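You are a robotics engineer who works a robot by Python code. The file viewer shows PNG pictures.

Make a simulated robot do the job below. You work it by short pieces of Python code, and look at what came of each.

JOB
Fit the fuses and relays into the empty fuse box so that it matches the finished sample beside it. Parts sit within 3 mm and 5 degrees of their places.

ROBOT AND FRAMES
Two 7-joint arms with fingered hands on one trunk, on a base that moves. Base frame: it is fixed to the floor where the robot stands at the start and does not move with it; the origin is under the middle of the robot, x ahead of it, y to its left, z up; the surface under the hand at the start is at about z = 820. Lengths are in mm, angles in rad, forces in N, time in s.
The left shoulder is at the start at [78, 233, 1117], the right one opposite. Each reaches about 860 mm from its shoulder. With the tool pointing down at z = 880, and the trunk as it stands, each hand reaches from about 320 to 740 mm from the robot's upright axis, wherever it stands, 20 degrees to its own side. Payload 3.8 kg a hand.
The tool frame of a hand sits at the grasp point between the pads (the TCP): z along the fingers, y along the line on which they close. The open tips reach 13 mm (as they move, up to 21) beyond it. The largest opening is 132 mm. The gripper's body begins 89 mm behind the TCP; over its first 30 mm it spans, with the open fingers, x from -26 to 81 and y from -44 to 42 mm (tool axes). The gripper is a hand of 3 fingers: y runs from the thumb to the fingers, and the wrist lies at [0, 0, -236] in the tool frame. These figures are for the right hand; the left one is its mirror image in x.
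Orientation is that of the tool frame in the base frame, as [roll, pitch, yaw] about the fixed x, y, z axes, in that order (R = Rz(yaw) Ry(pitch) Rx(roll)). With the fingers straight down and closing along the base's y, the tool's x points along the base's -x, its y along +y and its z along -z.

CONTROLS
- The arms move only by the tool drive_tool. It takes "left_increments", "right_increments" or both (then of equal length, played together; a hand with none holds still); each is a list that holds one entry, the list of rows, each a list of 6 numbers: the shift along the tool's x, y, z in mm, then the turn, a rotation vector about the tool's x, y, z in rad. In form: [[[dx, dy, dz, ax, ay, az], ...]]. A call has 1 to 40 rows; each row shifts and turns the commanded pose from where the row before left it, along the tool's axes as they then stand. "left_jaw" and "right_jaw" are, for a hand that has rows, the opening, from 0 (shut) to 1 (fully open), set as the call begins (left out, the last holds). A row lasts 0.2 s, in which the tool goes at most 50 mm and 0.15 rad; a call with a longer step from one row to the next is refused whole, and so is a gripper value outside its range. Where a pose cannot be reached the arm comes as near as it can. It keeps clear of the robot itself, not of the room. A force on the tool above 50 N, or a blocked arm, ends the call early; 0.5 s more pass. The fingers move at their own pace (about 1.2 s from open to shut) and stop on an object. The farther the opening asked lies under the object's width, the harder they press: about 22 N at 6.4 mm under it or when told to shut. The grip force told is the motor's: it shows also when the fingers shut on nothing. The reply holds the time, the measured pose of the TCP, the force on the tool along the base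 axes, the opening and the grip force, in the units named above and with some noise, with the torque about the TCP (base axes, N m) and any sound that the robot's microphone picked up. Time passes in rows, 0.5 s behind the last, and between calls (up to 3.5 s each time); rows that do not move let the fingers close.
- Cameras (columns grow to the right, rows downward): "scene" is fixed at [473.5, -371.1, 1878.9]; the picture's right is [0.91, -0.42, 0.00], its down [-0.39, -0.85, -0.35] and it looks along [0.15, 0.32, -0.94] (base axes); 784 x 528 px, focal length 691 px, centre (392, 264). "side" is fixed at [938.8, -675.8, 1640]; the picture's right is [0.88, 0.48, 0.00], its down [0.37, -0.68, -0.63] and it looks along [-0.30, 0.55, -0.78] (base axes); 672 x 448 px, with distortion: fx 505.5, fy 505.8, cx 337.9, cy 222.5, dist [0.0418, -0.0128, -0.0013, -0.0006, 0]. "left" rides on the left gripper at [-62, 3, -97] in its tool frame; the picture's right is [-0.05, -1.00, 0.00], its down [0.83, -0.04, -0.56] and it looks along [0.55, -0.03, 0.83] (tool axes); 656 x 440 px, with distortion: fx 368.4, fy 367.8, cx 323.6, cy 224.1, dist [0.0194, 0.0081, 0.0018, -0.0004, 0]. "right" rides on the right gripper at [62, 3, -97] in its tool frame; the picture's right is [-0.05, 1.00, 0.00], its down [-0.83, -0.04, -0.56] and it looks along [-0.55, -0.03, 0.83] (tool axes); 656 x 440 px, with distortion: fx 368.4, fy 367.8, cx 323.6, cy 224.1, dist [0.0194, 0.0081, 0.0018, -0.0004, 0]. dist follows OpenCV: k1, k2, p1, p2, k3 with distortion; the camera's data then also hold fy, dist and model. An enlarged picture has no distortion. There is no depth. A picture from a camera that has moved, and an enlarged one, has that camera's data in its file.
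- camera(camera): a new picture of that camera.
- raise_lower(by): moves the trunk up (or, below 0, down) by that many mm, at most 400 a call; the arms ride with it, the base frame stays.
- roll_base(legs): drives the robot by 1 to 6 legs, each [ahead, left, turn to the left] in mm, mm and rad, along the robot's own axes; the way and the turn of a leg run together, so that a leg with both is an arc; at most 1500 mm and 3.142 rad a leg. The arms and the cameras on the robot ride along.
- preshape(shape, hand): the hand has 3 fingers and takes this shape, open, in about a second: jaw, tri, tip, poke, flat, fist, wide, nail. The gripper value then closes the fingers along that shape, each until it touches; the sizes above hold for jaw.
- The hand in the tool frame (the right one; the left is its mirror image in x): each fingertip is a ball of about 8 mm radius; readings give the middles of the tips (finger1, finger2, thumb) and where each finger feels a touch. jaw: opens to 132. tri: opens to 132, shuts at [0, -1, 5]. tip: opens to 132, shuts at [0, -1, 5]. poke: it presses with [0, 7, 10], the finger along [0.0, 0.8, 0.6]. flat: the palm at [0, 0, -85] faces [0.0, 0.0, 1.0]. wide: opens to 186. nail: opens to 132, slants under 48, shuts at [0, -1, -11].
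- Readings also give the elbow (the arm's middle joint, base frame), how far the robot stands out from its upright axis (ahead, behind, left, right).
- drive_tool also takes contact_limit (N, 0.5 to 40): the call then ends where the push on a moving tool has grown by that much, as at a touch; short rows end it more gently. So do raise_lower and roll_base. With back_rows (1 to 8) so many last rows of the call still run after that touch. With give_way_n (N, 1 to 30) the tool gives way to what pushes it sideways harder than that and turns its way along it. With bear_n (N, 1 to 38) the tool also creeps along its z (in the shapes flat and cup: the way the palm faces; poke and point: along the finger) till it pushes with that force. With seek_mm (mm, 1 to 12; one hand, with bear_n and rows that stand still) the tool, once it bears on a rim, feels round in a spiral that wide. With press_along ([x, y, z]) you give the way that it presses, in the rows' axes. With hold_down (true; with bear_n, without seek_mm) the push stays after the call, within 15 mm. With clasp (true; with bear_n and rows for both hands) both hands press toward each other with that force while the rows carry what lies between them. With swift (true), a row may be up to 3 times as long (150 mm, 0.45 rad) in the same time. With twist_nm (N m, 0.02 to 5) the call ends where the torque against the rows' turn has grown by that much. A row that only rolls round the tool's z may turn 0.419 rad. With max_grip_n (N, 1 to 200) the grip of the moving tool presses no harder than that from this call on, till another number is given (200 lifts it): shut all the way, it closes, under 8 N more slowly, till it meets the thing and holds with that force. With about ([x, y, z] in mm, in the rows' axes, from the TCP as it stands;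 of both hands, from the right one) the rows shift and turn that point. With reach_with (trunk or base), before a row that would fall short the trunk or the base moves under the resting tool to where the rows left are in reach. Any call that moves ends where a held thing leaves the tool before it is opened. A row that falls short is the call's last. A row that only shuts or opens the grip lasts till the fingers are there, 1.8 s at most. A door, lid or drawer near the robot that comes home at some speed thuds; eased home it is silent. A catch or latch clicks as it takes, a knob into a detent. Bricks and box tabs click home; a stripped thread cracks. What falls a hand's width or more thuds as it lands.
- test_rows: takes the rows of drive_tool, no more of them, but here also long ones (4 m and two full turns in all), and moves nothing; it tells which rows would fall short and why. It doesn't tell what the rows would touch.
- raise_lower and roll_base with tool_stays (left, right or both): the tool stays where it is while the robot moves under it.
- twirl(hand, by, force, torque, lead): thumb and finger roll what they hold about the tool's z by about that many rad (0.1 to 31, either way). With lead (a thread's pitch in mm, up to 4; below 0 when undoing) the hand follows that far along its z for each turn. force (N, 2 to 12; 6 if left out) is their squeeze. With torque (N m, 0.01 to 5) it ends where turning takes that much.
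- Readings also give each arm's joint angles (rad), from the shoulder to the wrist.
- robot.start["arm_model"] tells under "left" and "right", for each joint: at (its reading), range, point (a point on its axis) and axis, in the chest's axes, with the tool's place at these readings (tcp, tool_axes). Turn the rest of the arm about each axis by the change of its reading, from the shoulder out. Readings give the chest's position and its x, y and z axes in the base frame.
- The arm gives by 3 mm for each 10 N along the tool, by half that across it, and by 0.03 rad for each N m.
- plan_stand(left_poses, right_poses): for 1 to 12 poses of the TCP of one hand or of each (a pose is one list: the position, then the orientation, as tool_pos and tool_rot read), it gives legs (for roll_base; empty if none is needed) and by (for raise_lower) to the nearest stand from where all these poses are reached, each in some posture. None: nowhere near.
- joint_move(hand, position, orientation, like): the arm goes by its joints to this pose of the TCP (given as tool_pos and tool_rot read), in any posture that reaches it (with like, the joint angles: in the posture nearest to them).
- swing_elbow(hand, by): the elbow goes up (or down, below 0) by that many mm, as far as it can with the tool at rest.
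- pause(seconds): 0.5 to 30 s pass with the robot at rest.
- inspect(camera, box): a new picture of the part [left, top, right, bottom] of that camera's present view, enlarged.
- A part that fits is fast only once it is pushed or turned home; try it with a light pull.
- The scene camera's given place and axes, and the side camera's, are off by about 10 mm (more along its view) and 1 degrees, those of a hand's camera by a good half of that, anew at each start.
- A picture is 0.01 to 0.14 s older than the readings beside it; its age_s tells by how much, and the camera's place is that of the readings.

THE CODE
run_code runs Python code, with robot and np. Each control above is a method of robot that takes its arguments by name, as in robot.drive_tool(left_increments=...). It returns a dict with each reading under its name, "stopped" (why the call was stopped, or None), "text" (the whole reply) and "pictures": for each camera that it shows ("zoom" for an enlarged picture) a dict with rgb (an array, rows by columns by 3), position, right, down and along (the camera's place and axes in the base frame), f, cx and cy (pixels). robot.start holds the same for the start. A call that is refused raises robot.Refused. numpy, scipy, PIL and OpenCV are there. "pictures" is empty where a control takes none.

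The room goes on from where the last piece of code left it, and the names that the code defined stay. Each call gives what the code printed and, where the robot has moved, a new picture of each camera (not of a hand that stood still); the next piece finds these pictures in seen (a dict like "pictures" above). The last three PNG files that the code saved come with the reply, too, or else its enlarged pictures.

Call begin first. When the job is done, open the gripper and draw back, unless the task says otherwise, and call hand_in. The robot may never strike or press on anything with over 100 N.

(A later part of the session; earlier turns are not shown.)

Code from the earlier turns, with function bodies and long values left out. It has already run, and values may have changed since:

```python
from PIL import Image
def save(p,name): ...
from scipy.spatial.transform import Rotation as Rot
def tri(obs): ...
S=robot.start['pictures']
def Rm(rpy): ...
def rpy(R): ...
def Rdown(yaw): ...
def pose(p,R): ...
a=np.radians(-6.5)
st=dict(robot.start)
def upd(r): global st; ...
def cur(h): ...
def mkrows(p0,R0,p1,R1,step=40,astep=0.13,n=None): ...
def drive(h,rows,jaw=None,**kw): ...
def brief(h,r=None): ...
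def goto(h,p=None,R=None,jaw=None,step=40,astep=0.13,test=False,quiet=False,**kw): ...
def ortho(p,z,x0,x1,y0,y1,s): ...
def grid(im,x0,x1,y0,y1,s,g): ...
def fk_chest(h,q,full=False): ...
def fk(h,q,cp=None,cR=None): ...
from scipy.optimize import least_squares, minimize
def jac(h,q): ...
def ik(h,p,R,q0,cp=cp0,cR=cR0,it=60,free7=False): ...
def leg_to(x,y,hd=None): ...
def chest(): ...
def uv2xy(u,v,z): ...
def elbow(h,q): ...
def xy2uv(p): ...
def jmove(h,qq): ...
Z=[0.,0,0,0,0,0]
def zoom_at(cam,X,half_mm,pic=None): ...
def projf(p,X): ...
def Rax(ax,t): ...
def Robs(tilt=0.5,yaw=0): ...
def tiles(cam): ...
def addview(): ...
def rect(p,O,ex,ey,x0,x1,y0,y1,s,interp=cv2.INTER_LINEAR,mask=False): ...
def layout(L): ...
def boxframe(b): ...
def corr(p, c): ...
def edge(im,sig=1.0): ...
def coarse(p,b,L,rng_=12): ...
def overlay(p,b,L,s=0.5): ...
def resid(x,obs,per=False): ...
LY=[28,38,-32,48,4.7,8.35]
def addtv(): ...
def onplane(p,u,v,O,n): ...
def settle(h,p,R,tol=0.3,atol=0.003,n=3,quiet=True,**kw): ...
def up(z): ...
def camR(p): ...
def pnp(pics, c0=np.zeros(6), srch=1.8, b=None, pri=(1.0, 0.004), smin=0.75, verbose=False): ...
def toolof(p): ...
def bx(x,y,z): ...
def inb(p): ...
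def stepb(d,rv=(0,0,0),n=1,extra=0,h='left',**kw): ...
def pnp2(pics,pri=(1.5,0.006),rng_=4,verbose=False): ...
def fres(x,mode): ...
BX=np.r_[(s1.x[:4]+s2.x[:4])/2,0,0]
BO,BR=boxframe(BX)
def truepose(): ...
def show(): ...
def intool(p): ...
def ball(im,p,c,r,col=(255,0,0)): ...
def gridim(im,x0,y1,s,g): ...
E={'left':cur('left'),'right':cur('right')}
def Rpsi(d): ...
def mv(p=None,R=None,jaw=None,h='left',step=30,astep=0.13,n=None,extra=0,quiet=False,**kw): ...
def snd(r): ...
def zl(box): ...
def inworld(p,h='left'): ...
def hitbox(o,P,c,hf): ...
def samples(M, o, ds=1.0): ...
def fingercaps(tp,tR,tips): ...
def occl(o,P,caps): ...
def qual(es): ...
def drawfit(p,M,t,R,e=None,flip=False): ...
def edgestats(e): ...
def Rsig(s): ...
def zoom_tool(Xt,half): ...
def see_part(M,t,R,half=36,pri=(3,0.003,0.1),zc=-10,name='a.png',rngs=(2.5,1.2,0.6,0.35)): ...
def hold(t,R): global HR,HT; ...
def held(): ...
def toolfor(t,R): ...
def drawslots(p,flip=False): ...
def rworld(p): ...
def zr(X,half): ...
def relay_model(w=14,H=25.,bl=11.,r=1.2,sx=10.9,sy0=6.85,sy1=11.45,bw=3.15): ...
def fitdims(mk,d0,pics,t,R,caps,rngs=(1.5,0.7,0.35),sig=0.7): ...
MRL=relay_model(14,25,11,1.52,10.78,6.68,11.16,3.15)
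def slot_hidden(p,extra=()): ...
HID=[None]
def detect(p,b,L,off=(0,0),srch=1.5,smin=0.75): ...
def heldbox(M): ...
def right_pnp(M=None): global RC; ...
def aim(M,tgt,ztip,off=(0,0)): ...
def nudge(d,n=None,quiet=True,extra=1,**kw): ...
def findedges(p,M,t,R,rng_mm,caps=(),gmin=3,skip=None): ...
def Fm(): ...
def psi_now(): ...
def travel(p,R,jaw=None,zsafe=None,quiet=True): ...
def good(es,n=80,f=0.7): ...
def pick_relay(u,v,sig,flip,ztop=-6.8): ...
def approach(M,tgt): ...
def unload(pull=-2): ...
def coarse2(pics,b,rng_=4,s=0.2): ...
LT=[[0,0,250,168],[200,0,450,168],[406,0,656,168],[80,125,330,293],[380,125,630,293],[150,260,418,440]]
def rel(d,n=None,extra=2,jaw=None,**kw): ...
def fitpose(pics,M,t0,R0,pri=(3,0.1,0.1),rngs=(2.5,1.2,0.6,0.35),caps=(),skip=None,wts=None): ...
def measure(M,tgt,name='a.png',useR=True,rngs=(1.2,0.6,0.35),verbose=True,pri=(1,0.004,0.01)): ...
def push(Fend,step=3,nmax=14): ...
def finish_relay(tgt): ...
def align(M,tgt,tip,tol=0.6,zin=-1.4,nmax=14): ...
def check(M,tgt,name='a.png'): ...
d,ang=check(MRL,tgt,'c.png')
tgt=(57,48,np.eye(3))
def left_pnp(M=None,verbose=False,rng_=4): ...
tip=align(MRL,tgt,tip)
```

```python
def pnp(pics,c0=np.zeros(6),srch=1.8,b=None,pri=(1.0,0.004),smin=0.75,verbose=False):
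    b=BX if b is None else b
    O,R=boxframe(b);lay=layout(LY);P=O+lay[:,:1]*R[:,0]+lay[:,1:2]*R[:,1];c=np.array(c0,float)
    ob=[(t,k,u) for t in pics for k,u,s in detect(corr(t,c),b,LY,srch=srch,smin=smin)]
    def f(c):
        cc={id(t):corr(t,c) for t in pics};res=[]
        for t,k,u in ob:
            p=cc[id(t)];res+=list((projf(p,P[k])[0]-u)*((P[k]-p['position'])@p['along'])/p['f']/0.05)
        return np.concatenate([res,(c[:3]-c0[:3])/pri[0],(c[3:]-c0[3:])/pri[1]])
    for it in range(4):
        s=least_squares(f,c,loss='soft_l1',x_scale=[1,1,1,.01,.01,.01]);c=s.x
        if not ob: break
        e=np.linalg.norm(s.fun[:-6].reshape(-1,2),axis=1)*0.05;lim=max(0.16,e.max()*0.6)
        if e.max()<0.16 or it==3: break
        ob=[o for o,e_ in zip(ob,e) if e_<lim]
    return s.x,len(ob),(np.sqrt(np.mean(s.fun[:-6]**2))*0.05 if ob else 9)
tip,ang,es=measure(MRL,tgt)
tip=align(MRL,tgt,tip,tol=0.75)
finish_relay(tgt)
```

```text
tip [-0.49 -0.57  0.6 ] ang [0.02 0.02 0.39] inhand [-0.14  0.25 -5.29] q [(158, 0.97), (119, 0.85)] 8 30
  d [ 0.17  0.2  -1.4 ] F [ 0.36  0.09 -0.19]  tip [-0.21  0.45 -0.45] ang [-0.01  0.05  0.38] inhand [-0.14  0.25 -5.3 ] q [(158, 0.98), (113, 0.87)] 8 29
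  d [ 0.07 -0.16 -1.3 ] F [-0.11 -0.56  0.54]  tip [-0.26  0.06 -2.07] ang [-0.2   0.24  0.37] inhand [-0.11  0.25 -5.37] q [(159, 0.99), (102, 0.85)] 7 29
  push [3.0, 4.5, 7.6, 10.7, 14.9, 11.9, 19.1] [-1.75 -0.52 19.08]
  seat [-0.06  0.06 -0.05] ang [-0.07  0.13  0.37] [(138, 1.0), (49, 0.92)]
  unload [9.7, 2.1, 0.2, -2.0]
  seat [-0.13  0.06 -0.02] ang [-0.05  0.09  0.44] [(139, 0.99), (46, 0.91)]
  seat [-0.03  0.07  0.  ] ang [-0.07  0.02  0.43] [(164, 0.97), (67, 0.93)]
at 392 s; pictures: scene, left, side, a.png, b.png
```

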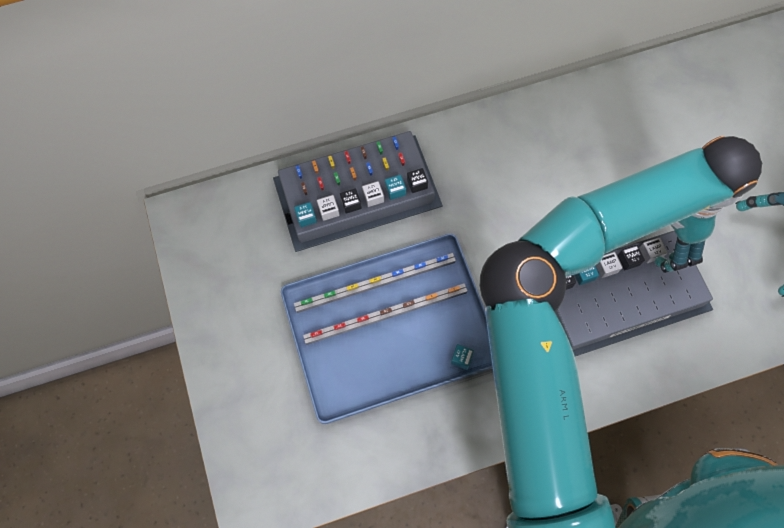

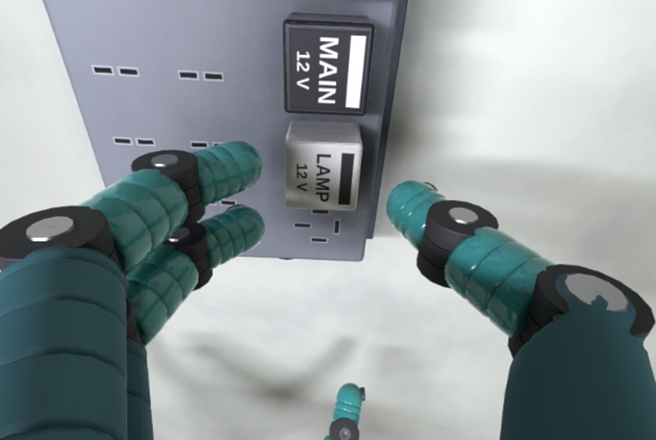

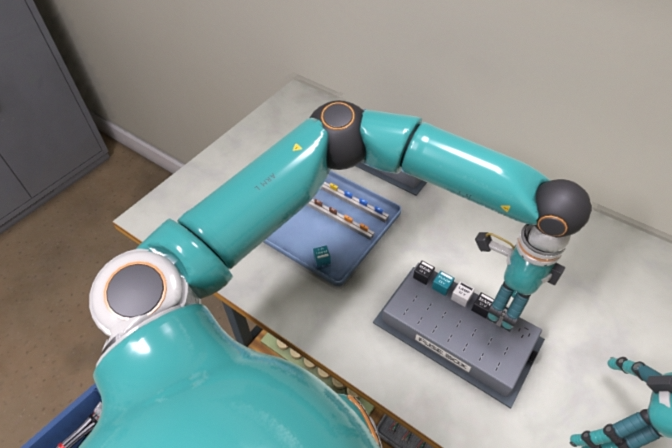

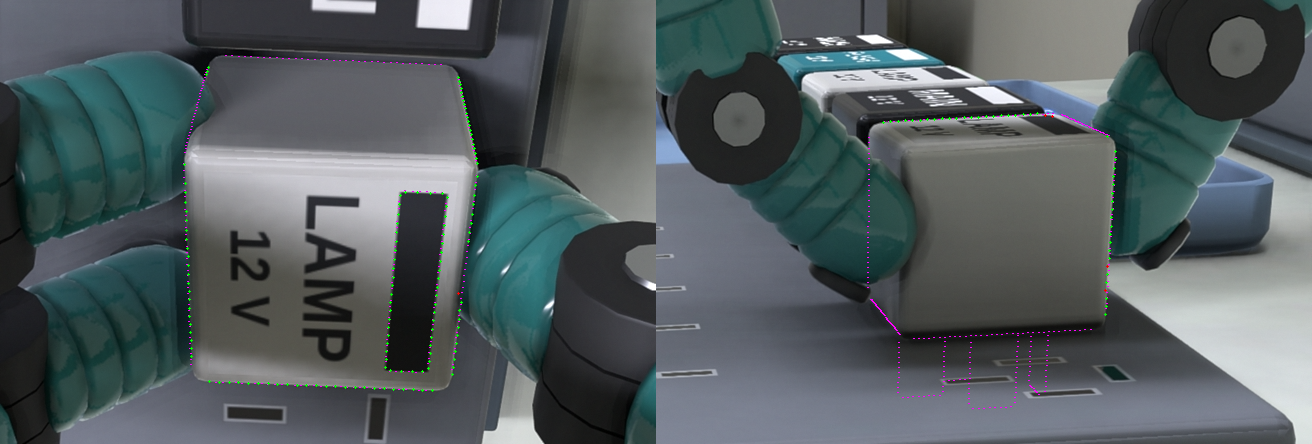

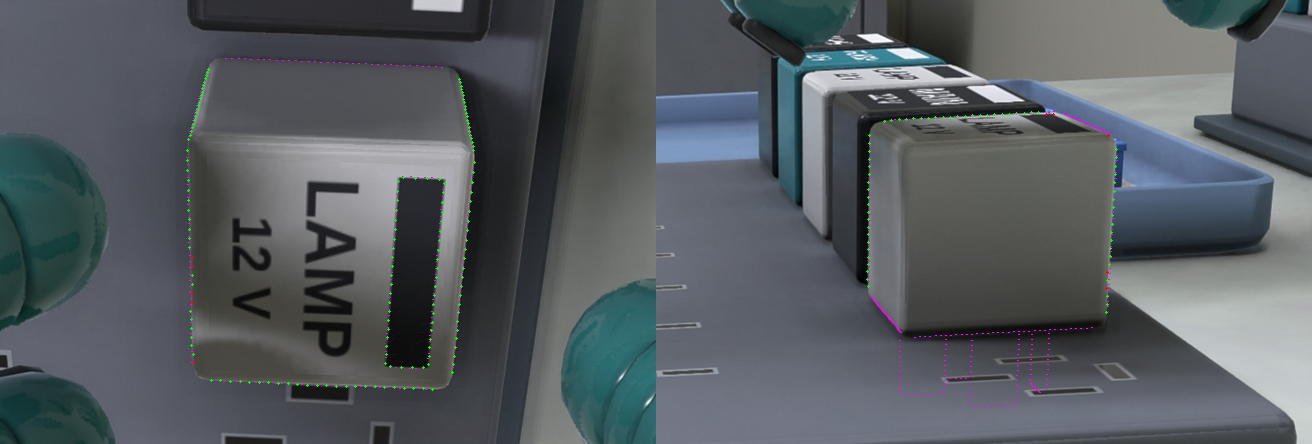

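```python
def travel(p,R,jaw=None,zsafe=None,quiet=True):
    p0,R0=E['left'];p=np.array(p,float);segs=[]
    ps0=psi_now();d=np.degrees(np.arctan2(-R[1,0],-R[0,0])-a);ps1=(d+45)%360-45
    way=[]
    if zsafe and p0[2]<zsafe-1: way.append((np.r_[p0[:2],zsafe],R0))
    pa=way[-1][0] if way else p0;pb=np.r_[p[:2],max(p[2],zsafe or 0)]
    if abs(ps1-ps0)>150: way.append(((pa+pb)/2,Rpsi((ps0+ps1)/2)))
    way.append((pb,R))
    if pb[2]>p[2]+0.5: way.append((p,R))
    pp,RR=p0,R0
    for i,(q_,Rq) in enumerate(way):
        vertical=np.linalg.norm((q_-pp)[:2])<0.1
        segs.append(mkrows(pp,RR,q_,Rq,14 if vertical else 35,0.14)+([Z] if vertical or i==len(way)-2 else []));pp,RR=q_,Rq
    chunks=[[]]
    for s_ in segs:
        if len(chunks[-1])+len(s_)>40: chunks.append([])
        chunks[-1]+=s_
    for rows in chunks:
        t=robot.test_rows(left_increments=[rows])['text'];assert 'short' not in t,t
        r=drive('left',rows,jaw);assert not r['stopped'],r['text']
    E['left']=(p,R)
    dp=cur('left')[0]-p;dr=Rot.from_matrix(cur('left')[1]@R.T).as_rotvec()
    if not quiet: print('travel',xy2uv(cur('left')[0]),dp,dr*1000,st['left_joint angles'])
    if np.linalg.norm(dp)>5.5 or np.linalg.norm(dr)>0.03: E['left']=cur('left');print('RESYNC',dp,dr)
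pick_relay(659.5,-131.5,-39,True,ztop=-5)
tgt=(95,48,np.eye(3))
tip,ang=approach(MRL,tgt)
```

```text
part uvz [ 657.04 -131.11  858.87] rpy [  -0.35   -0.12 -128.07] in tool [-1.25 -2.16 25.13] [(188, 0.96)]
part uvz [ 657.79 -132.51  859.57] rpy [  -0.51   -0.14 -127.86] in tool [-0.64  1.45 11.3 ] [(188, 0.96)]
part uvz [ 657.45 -130.25  860.06] rpy [  -0.53   -0.18 -128.29] in tool [ 1.58 -1.66 -3.48] [(188, 0.96)]
part uvz [ 657.89 -130.93  859.83] rpy [  -0.4    -0.31 -128.34] in tool [ 0.05  0.44 -4.77] [(188, 0.95)]
grip 27.0 22.3 [[-11.6, 15.4, 5.8], [11.7, 14.6, 5.1], [0.1, -12.9, 3.6]]
part uvz [ 658.63 -131.24  890.29] rpy [  -1.34   -0.01 -128.91] in tool [ 0.26  1.21 -5.23] [(154, 0.92)]
  tip [-0.36  1.05  9.92] ang [0.01 0.28 0.04] inhand [-0.08  0.95 -5.89] q [(155, 0.96), (152, 0.74)] 13 29
  tip [-0.87 -1.2   3.37] ang [-0.03  0.3   0.06] inhand [-0.1   0.95 -5.88] q [(155, 0.94), (138, 0.63)] 10 27
at 411 s; pictures: scene, left, side, b.png, a.png
```

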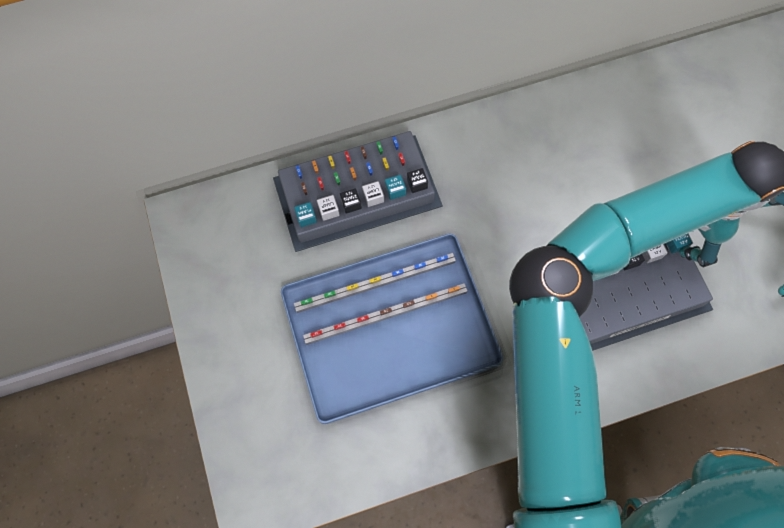

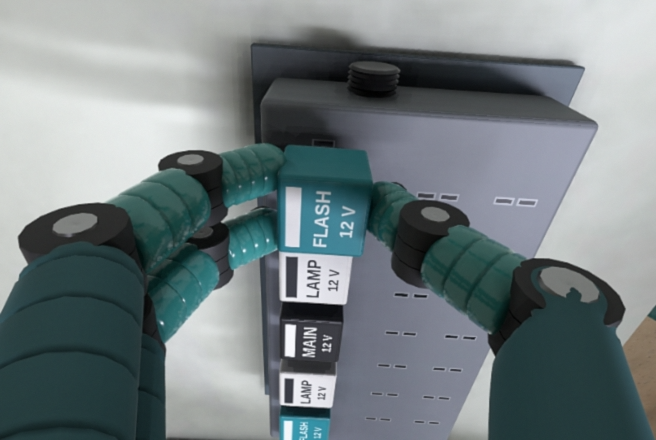

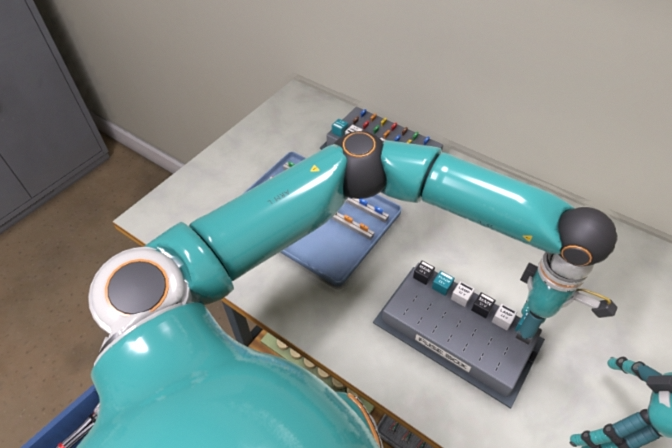

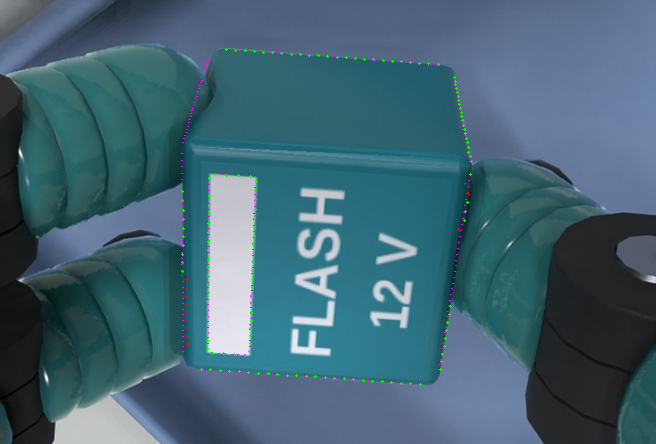

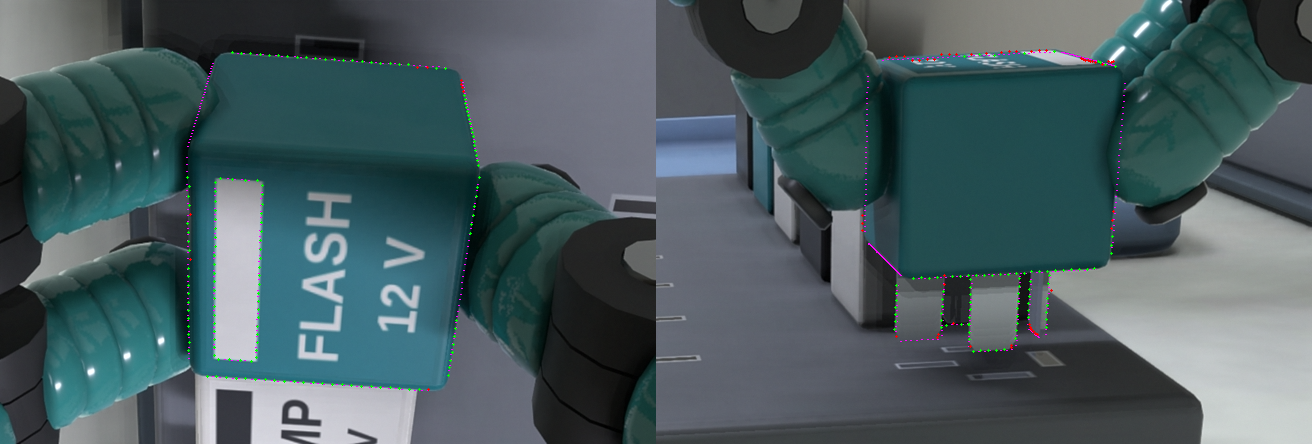

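```python
tip=align(MRL,tgt,tip,tol=0.7)
finish_relay(tgt)
```

```text
d [ 0.56  0.78 -1.48] F [-0.15  0.22 -0.84]  tip [-0.39  0.62  1.75] ang [0.26 0.49 0.07] inhand [-0.11  0.94 -5.82] q [(155, 0.9), (150, 0.68)] 10 25
  d [ 0.14 -0.22 -2.3 ] F [ 0.23 -0.13 -0.02]  tip [0.26 0.3  0.06] ang [ 0.23  0.35 -0.03] inhand [ 0.04  0.94 -5.67] q [(155, 0.99), (122, 0.73)] 10 29
  d [-0.09 -0.11 -1.3 ] F [-0.13  0.05 -0.61]  tip [ 0.19  0.36 -1.11] ang [ 0.37  0.21 -0.07] inhand [ 0.06  0.86 -5.63] q [(159, 0.99), (116, 0.72)] 10 23
  d [-0.07 -0.13 -1.3 ] F [0.94 0.51 0.75]  tip [ 0.08  0.02 -2.03] ang [ 2.1   0.09 -0.18] inhand [-0.01  0.26 -5.52] q [(151, 0.99), (108, 0.66)] 10 29
  push [3.6, 6.3, 11.0, 13.8, 11.7, 13.4, 17.5, 25.2] [-3.27 -0.03 25.17]
  seat [-0.01 -0.09 -0.31] ang [-0.09  0.05 -0.16] [(141, 0.98), (55, 0.71)]
  unload [17.4, 8.4, 2.0, -1.4, -3.2]
  seat [-0.13 -0.14 -0.23] ang [-0.06  0.03 -0.18] [(132, 0.96), (57, 0.54)]
  seat [-0.13  0.03 -0.36] ang [-0.02  0.13 -0.14] [(164, 0.97), (90, 0.64)]
at 432 s; pictures: scene, left, side, a.png, b.png
```

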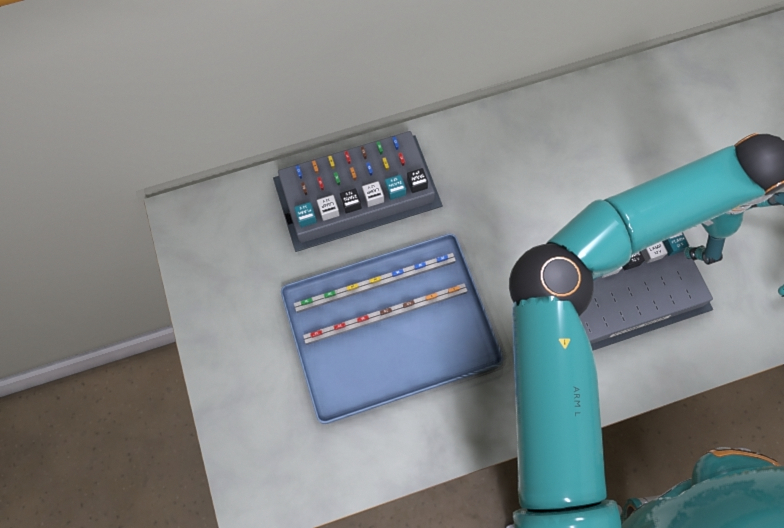

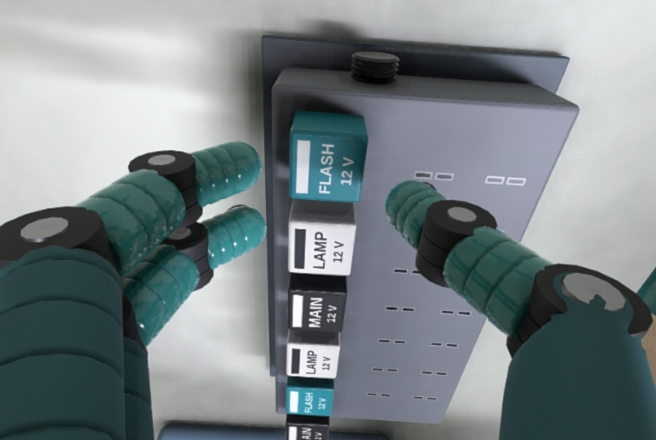

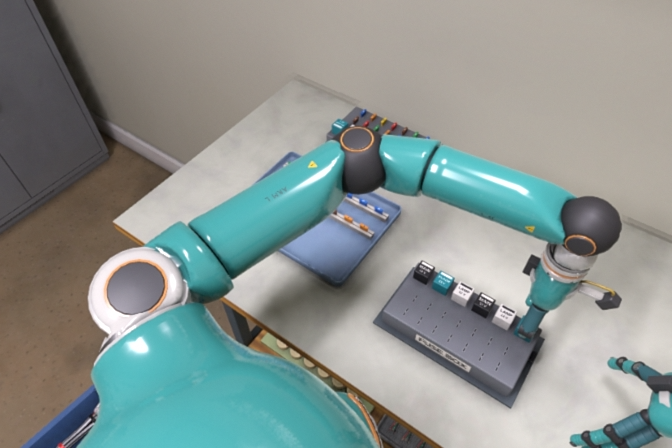

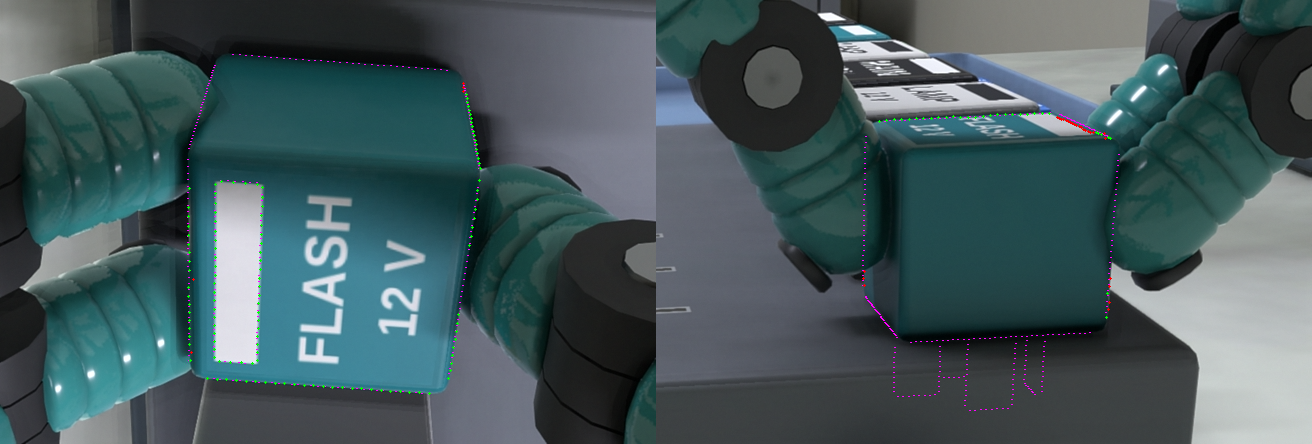

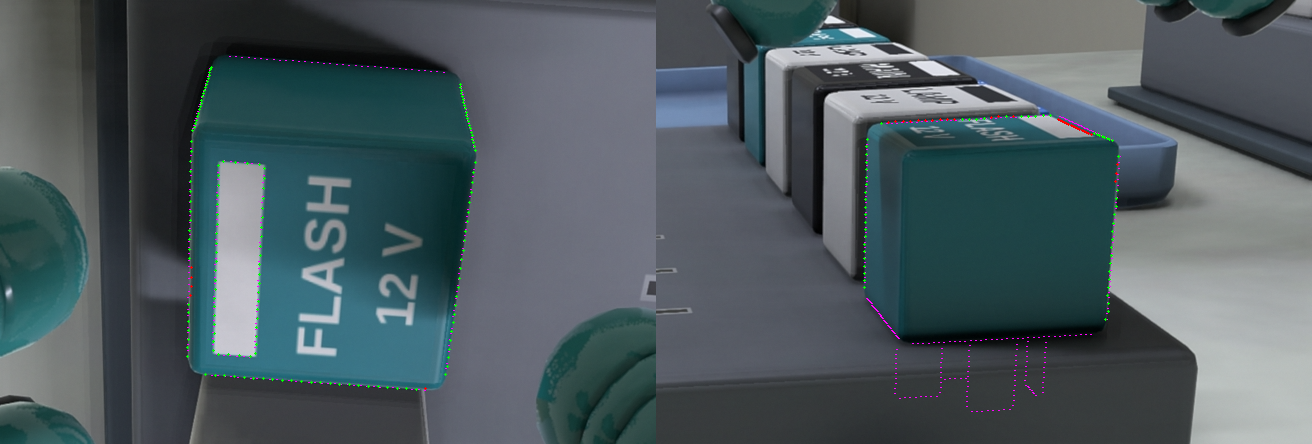

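```python
sv=[]
for xb,yb,zb,ps_ in [(70,20,62,90),(0,20,62,90),(-70,20,62,90),(-70,45,75,150),(10,45,75,150)]:
    travel(bx(xb,yb,zb),Rdown(BX[3]+np.radians(ps_)),jaw=1.0,zsafe=928)
    upd(robot.pause(seconds=0.5));print(left_pnp(rng_=6))
    sv.append(([inworld(zl(b)) for b in ([60,0,330,181],[193,0,463,181],[326,0,596,181],[193,130,463,311])],fingercaps(*E['left'],st['left_fingertips'])))
skipR=lambda i:i[0]>0 or (i[0]==0 and i[1]<2 and i[3]<0) or (i[0]==0 and i[1]==2)
LM=[]
for i in range(6):
    t,R=bx((i-2.5)*38,48,24.8),BR.copy();pics=[]
    for ps,caps in sv:
        best=None
        for p in ps:
            uv=projf(p,t+np.array([[x_,y_,0] for x_ in(-15,15) for y_ in(-15,15)])@BR.T);m=min(uv.min(),(np.array([656,440])-uv).min())
            if m>0 and (best is None or m>best[0]) and not occl(p['position'],t[None],[(A,B_,30) for A,B_,r_ in caps])[0]: best=(m,p)
        if best: pics.append(best[1])
    t,R,es=fitpose(pics,MRL,t,R,pri=(1,0.005,0.02),rngs=(1,0.5,0.3),skip=skipR)
    print(i,inb(t)-[(i-2.5)*38,48,24.8],np.degrees(rpy(BR.T@R)),qual(es));LM.append((MRL,t,R))
Image.fromarray(np.hstack([sv[1][0][1]['rgb'],sv[3][0][3]['rgb']]).astype(np.uint8)).save('a.png')
```

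```text
(12, 0.018)
(24, 0.022)
(17, 0.022)
(34, 0.025)
(29, 0.022)
0 [-0.07 -0.08 -0.83] [-0.09 -0.14  0.13] [(98, 1.0), (98, 0.89)]
1 [-0.08  0.03 -0.21] [ 0.47 -0.17  0.22] [(98, 1.0), (98, 0.96), (98, 1.0)]
2 [-0.    0.01 -0.26] [ 0.17 -0.1   0.02] [(98, 0.98), (98, 0.96), (98, 0.96), (98, 1.0)]
3 [ 0.29 -0.06 -0.46] [ 0.07 -0.    0.2 ] [(98, 1.0), (98, 0.96)]
4 [ 0.05  0.   -0.31] [ 0.08 -0.05  0.4 ] [(122, 0.94), (98, 1.0), (98, 1.0)]
5 [-0.15  0.06 -0.15] [ 0.64  0.24 -0.03] [(98, 0.96), (98, 1.0)]
at 442 s; pictures: scene, left, side, a.png
```

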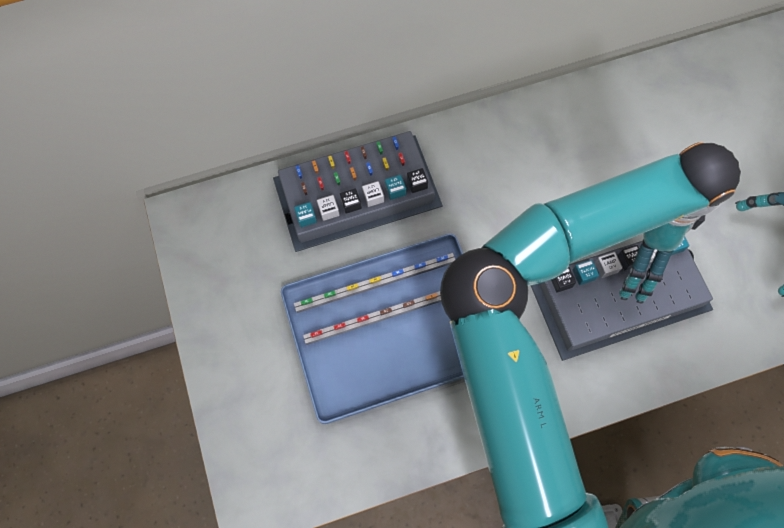

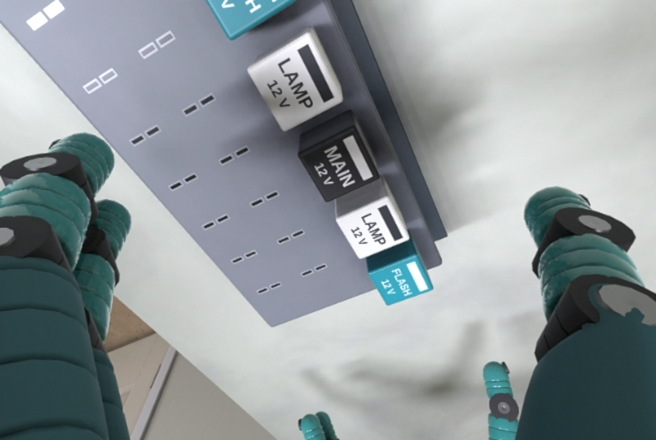

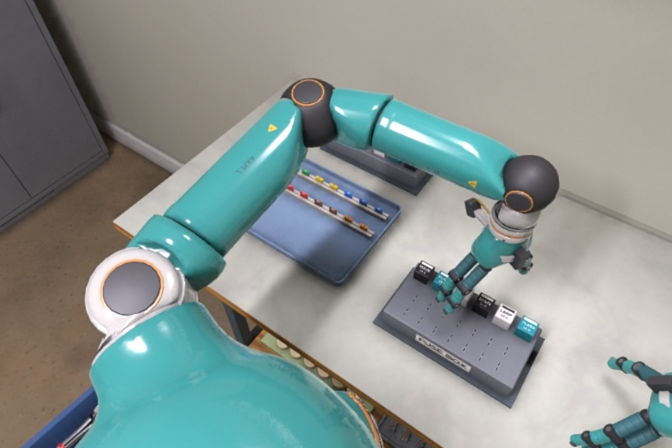

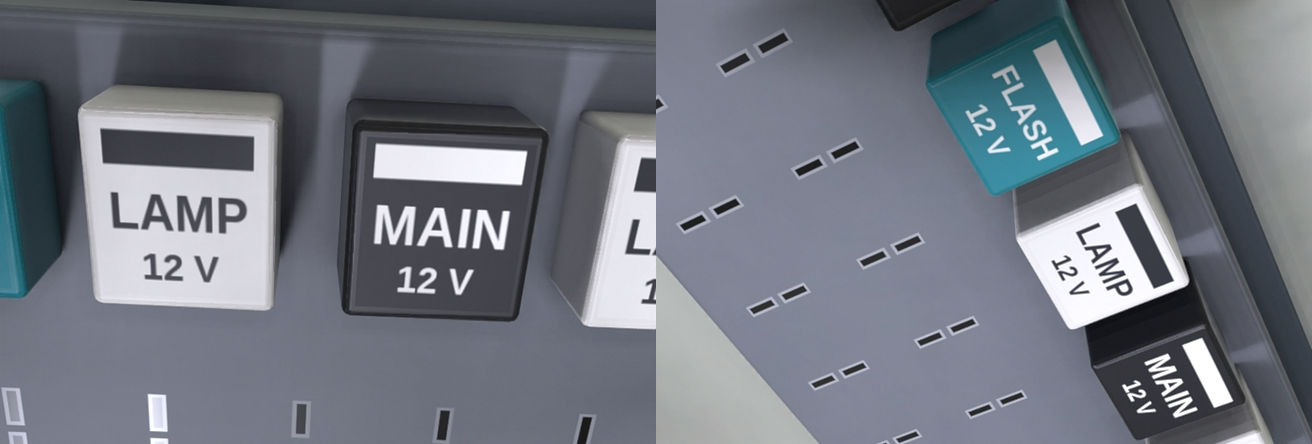

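```python
def fuse_model(cl=9.55,cw=2.55,ch=2.0,bl_=9.1,bw=2.0,H=12.3,L=6.7,px=4.65,pw=2.6,r=0.3):
    boxes=[(np.array([0,0,-ch/2]),np.array([cl,cw,ch/2]),r),(np.array([0,0,-(H+ch)/2]),np.array([bl_,bw,(H-ch)/2]),r)]
    for s_ in(-1,1): boxes.append((np.array([s_*px,0,-H-L/2]),np.array([pw,.33,L/2]),0))
    return dict(boxes=boxes,dec=[])
MF=fuse_model();FB=12.3;FH=19.0
def Rf(): return Rot.from_euler('z',a+np.pi+0.005).as_matrix()
travel(uv2xy(683.5,30,872),Rdown(a+np.pi),jaw=17/132,zsafe=935)
upd(robot.pause(seconds=0.5));print(st['left_fingertips'],st['left_grip_width'])
z=zoom_tool(E['left'][1].T@(uv2xy(683.5,30,842)-E['left'][0]),20);pw=inworld(z)
Image.fromarray(drawfit(pw,MF,uv2xy(683.5,30,846.5),Rf())).resize((1312,888)).save('a.png')
```

```text
[[-13.1, 16.3, 5.2], [12.9, 16.6, 5.5], [0.1, -18.0, 3.5]] 17.4
at 446 s; pictures: scene, left, side, a.png
```

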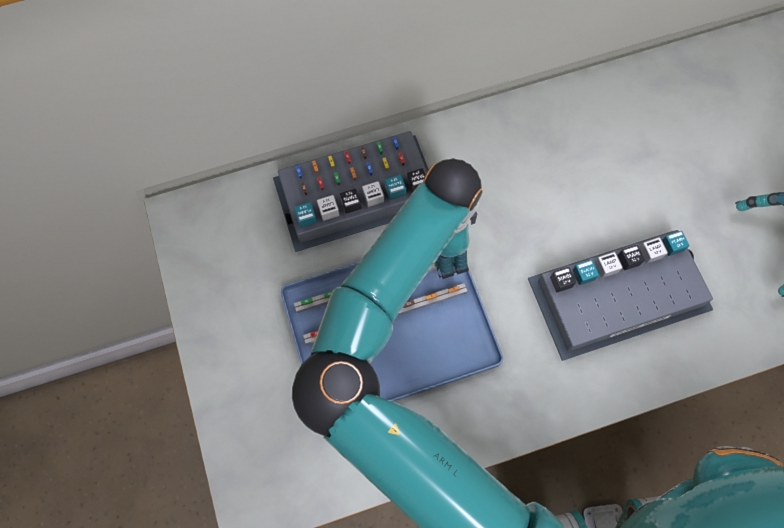

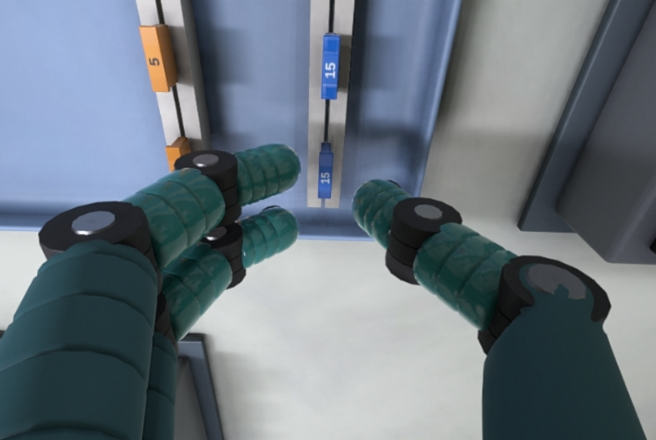

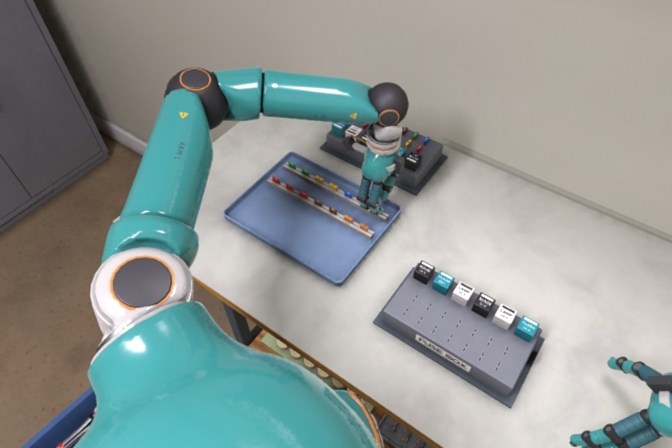

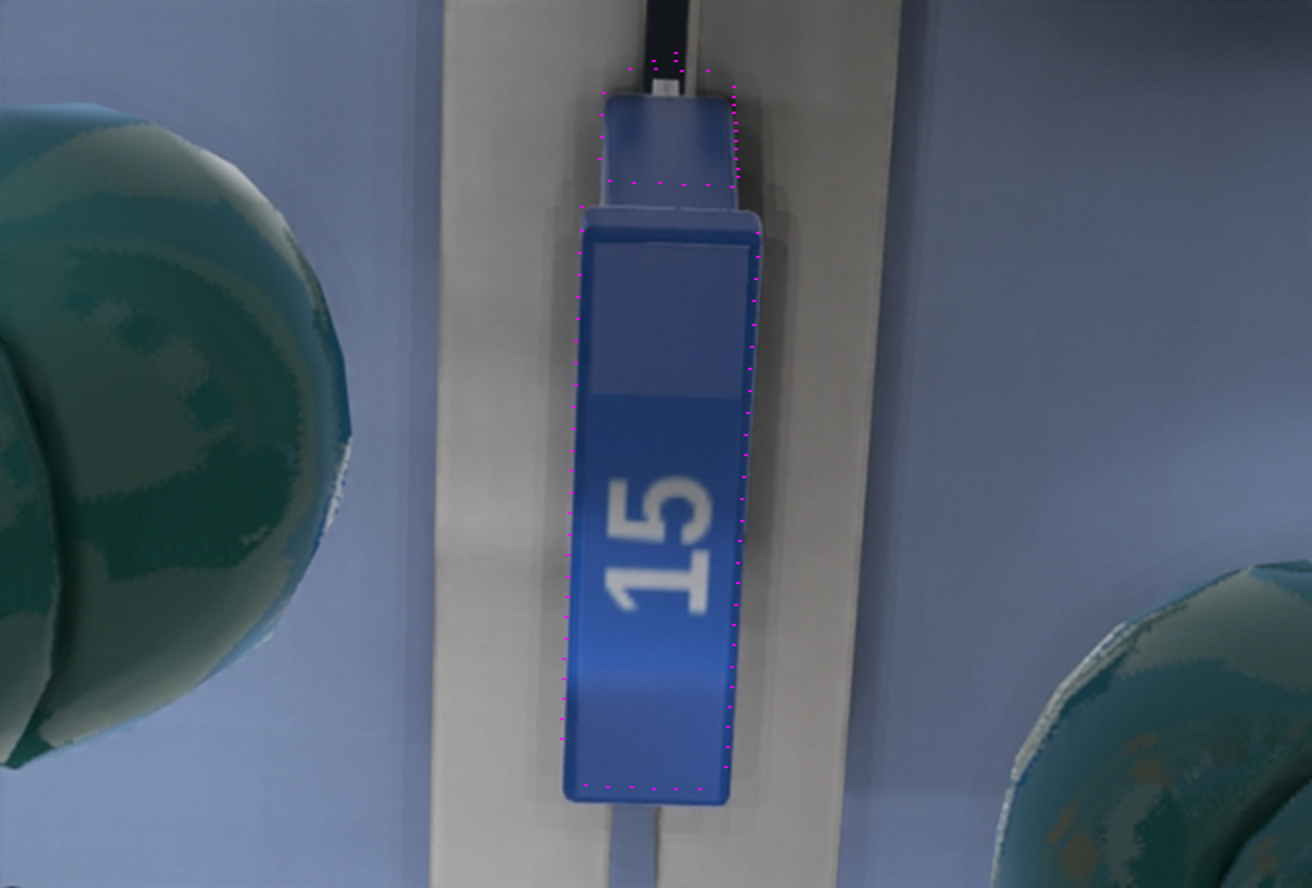

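```python
_samples=samples
def samples(M,o,ds=None): return _samples(M,o,M.get('ds',1.0) if ds is None else ds)
def fuse_model(cl=9.55,cw=2.55,ch=1.5,bl_=9.1,bw=2.0,H=12.3,L=6.7,px=4.65,pw=2.6,r=0.3):
    boxes=[(np.array([0,0,-ch/2]),np.array([cl,cw,ch/2]),r),(np.array([0,0,-(H+ch)/2]),np.array([bl_,bw,(H-ch)/2]),r)]
    for s_ in(-1,1): boxes.append((np.array([s_*px,0,-H-L/2]),np.array([pw,.33,L/2]),0))
    return dict(boxes=boxes,dec=[],ds=0.4)
def rail_model(cw=2.55,ch=1.5,bl_=9.1,bw=2.0,H=12.3,rw=7.25,two=False,cl=9.55):
    M=fuse_model(cl,cw,ch,bl_,bw,H);M['boxes']=M['boxes'][:2]
    if two: M['boxes']+=[(c+[38,0,0],h,r) for c,h,r in M['boxes']]
    M['dec']=[(np.array([-8,s_*rw,-H]),np.array([20,s_*rw,-H]),np.array([0,0,1.])) for s_ in(-1,1)]
    return M
p2=inworld(zl([255,20,420,131]));caps=fingercaps(*E['left'],st['left_fingertips'])
d,t,R,es=fitdims(lambda cw,ch,bl_,bw,H,rw,cl:rail_model(cw,ch,bl_,bw,H,rw,True,cl),[2.55,1.5,9.1,2.0,12.3,7.25,9.55],[pw,p2],uv2xy(684.2,30,846.5),Rf(),caps,rngs=(0.8,0.5,0.3),sig=0.3)
print(d,xy2uv(t),np.degrees(rpy(R)),qual(es));print(edgestats(es[0]));print(edgestats(es[1]))
M2=rail_model(*d[:6],True,d[6])
Image.fromarray(np.hstack([drawfit(pw,M2,t,R,es[0]),drawfit(p2,M2,t,R,es[1])])).save('a.png')
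```

```text
[ 2.57  2.8   9.03  1.99 12.36  6.97  9.34] [684.2   30.07 846.73] [  0.13  -0.52 173.94] [(243, 0.98), (143, 0.99)]
{(0, 0, -1, 1): (44, 0.04), (0, 0, 1, -1): (44, -0.01), (0, 1, -1, 1): (9, 0.0), (0, 1, 1, -1): (9, -0.01), (0, 2, -1, 1): (2, 0.0), (0, 2, 1, -1): (2, 0.01), (1, 0, 1, -1): (8, -0.01), (1, 1, 1, -1): (6, -0.31), (1, 2, 1, -1): (20, 0.0), (-1, 0, 0, 0): (50, -0.0), (-1, 1, 0, 0): (49, 0.01)}
{(2, 0, -1, 1): (44, -0.02), (2, 0, 1, -1): (44, 0.01), (2, 1, -1, 1): (9, -0.02), (2, 1, 1, -1): (9, 0.0), (3, 1, 1, -1): (6, 0.0), (-1, 0, 0, 0): (15, 0.02), (-1, 1, 0, 0): (16, -0.01)}
at 446 s; pictures: a.png
```

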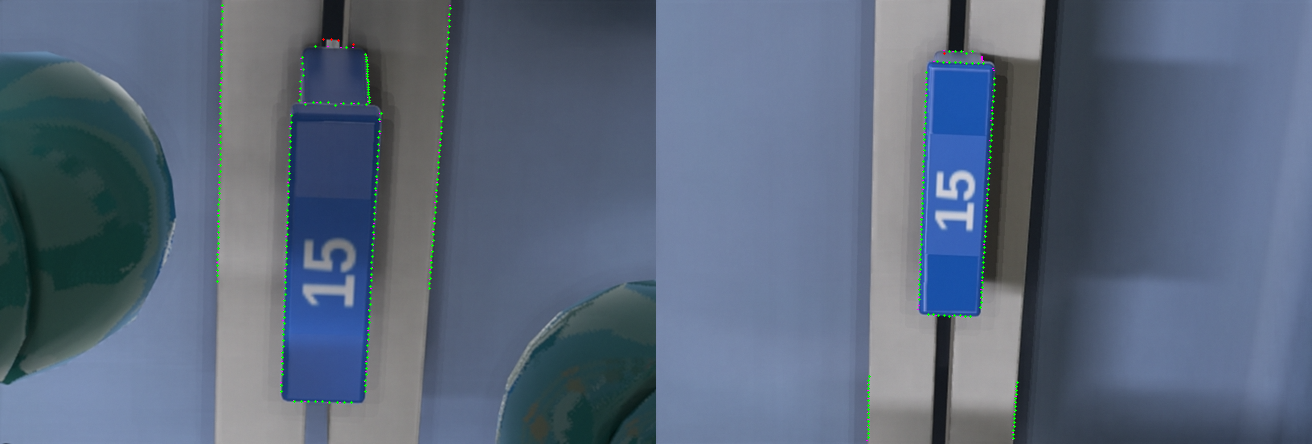

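```python
MRAIL=rail_model(*d[:6],False,d[6])
def see_fuse(t,R,name='a.png',rngs=(1.5,0.8,0.4,0.3),M=None,pri=(2,0.003,0.03)):
    return see_part(M or MRAIL,t,R,half=20,zc=-4,name=name,rngs=rngs,pri=pri)
ZG=1.3
mv(t+[0,0,14],Rdown(rpy(R)[2]),step=6,quiet=True)
t,R,es=see_fuse(t,R);good(es,60)
r=mv(t+[0,0,ZG+2],Rdown(rpy(R)[2]),step=4,contact_limit=4,quiet=True);assert not r['stopped']
for k in range(4):
    t,R,es=see_fuse(t,R);good(es,60);dd=t+[0,0,ZG]-E['left'][0];dt=E['left'][1].T@dd
    if k and abs(dt[0])<0.5 and abs(dt[1])<0.8 and abs(dt[2])<0.6: break
    if k<3: mv(E['left'][0]+dd*[0.7,0.7,0.9 if k==0 else 0.7],n=1,extra=2,quiet=True)
print(st['left_fingertips'],st['left_ft_force'])
```

```text
part uvz [683.87  30.   845.4 ] rpy [  0.18  -0.49 180.4 ] in tool [-0.32  0.06 15.33] [(232, 1.0)]
part uvz [683.77  29.74 846.54] rpy [  0.14  -0.53 180.43] in tool [-0.11  0.26  2.16] [(240, 0.99)]
part uvz [683.99  30.57 846.63] rpy [  0.17  -0.56 180.42] in tool [ 0.19 -0.75  1.29] [(239, 0.99)]
[[-13.1, 16.3, 5.2], [12.9, 16.6, 5.5], [0.1, -18.0, 3.5]] [0.1, 0.2, -0.2]
at 449 s; pictures: scene, left, side, a.png
```

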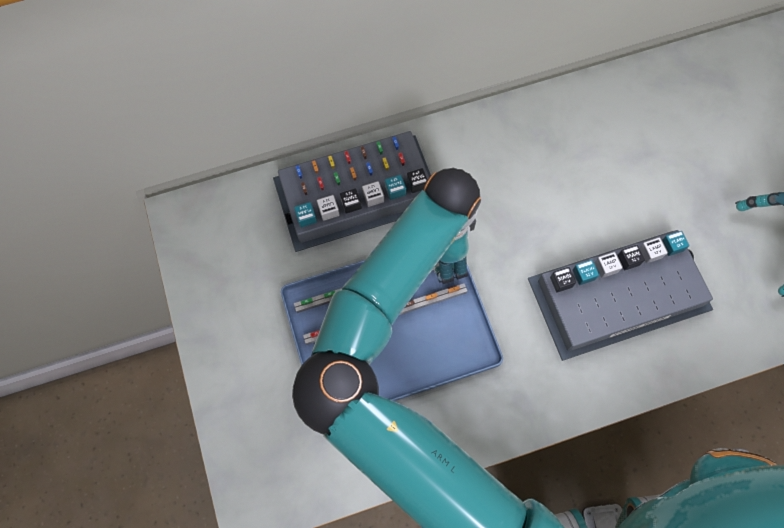

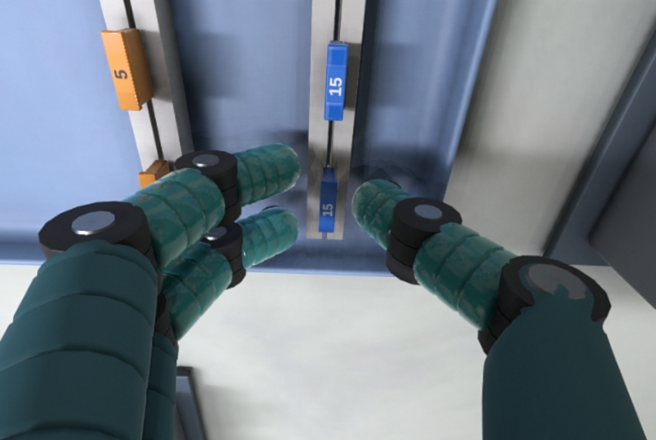

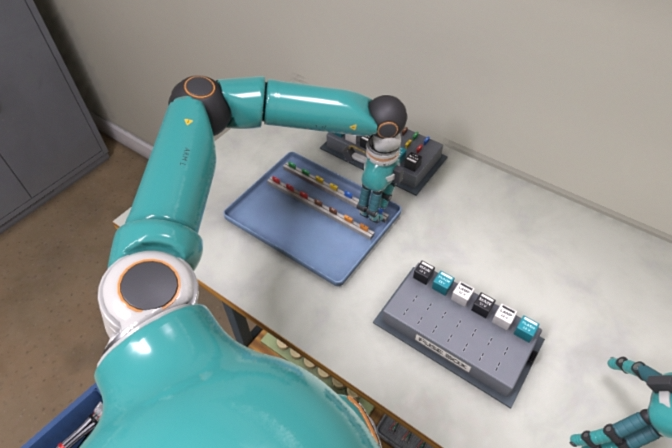

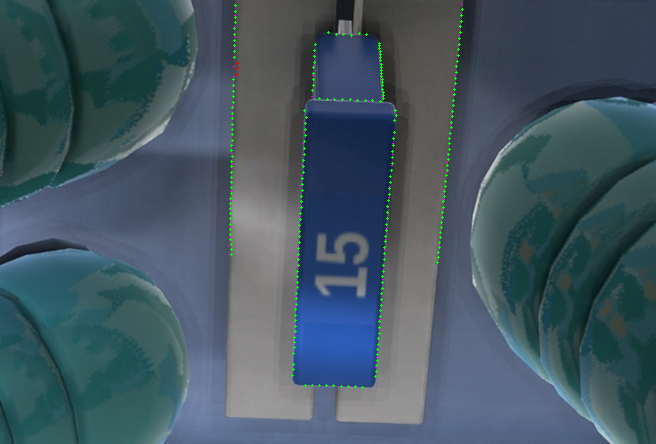

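```python
r=drive('left',[Z],jaw=0,max_grip_n=14)
print(st['left_grip_width'],st['left_grasp_force'],st['left_fingertips'],r.get('left_touch'),st['left_ft_force'])
r=drive('left',[Z,Z,Z])
print(st['left_grip_width'],st['left_grasp_force'],st['left_fingertips'],r.get('left_touch'),Fm())
z=zoom_tool([0,0,5],22);save(z,'a.png')
save(zoom_at('side',t,45),'b.png')
```

```text
1.4 14.2 [[-11.4, 7.9, 4.8], [12.0, 8.1, 5.1], [1.0, -7.8, 2.5]] [[-8.5, 2.6, 4.9], [8.8, 2.3, 4.0], [-0.4, -1.0, 2.2]] [-0.4, -0.3, 0.0]
1.4 14.1 [[-11.4, 7.9, 4.8], [12.0, 8.1, 5.1], [1.0, -7.8, 2.5]] [[-8.0, 3.4, 4.7], [8.9, 1.2, 4.4], [-0.2, -0.4, 2.3]] [-0.38 -0.67  0.1 ]
at 451 s; pictures: scene, left, side, a.png, b.png
```

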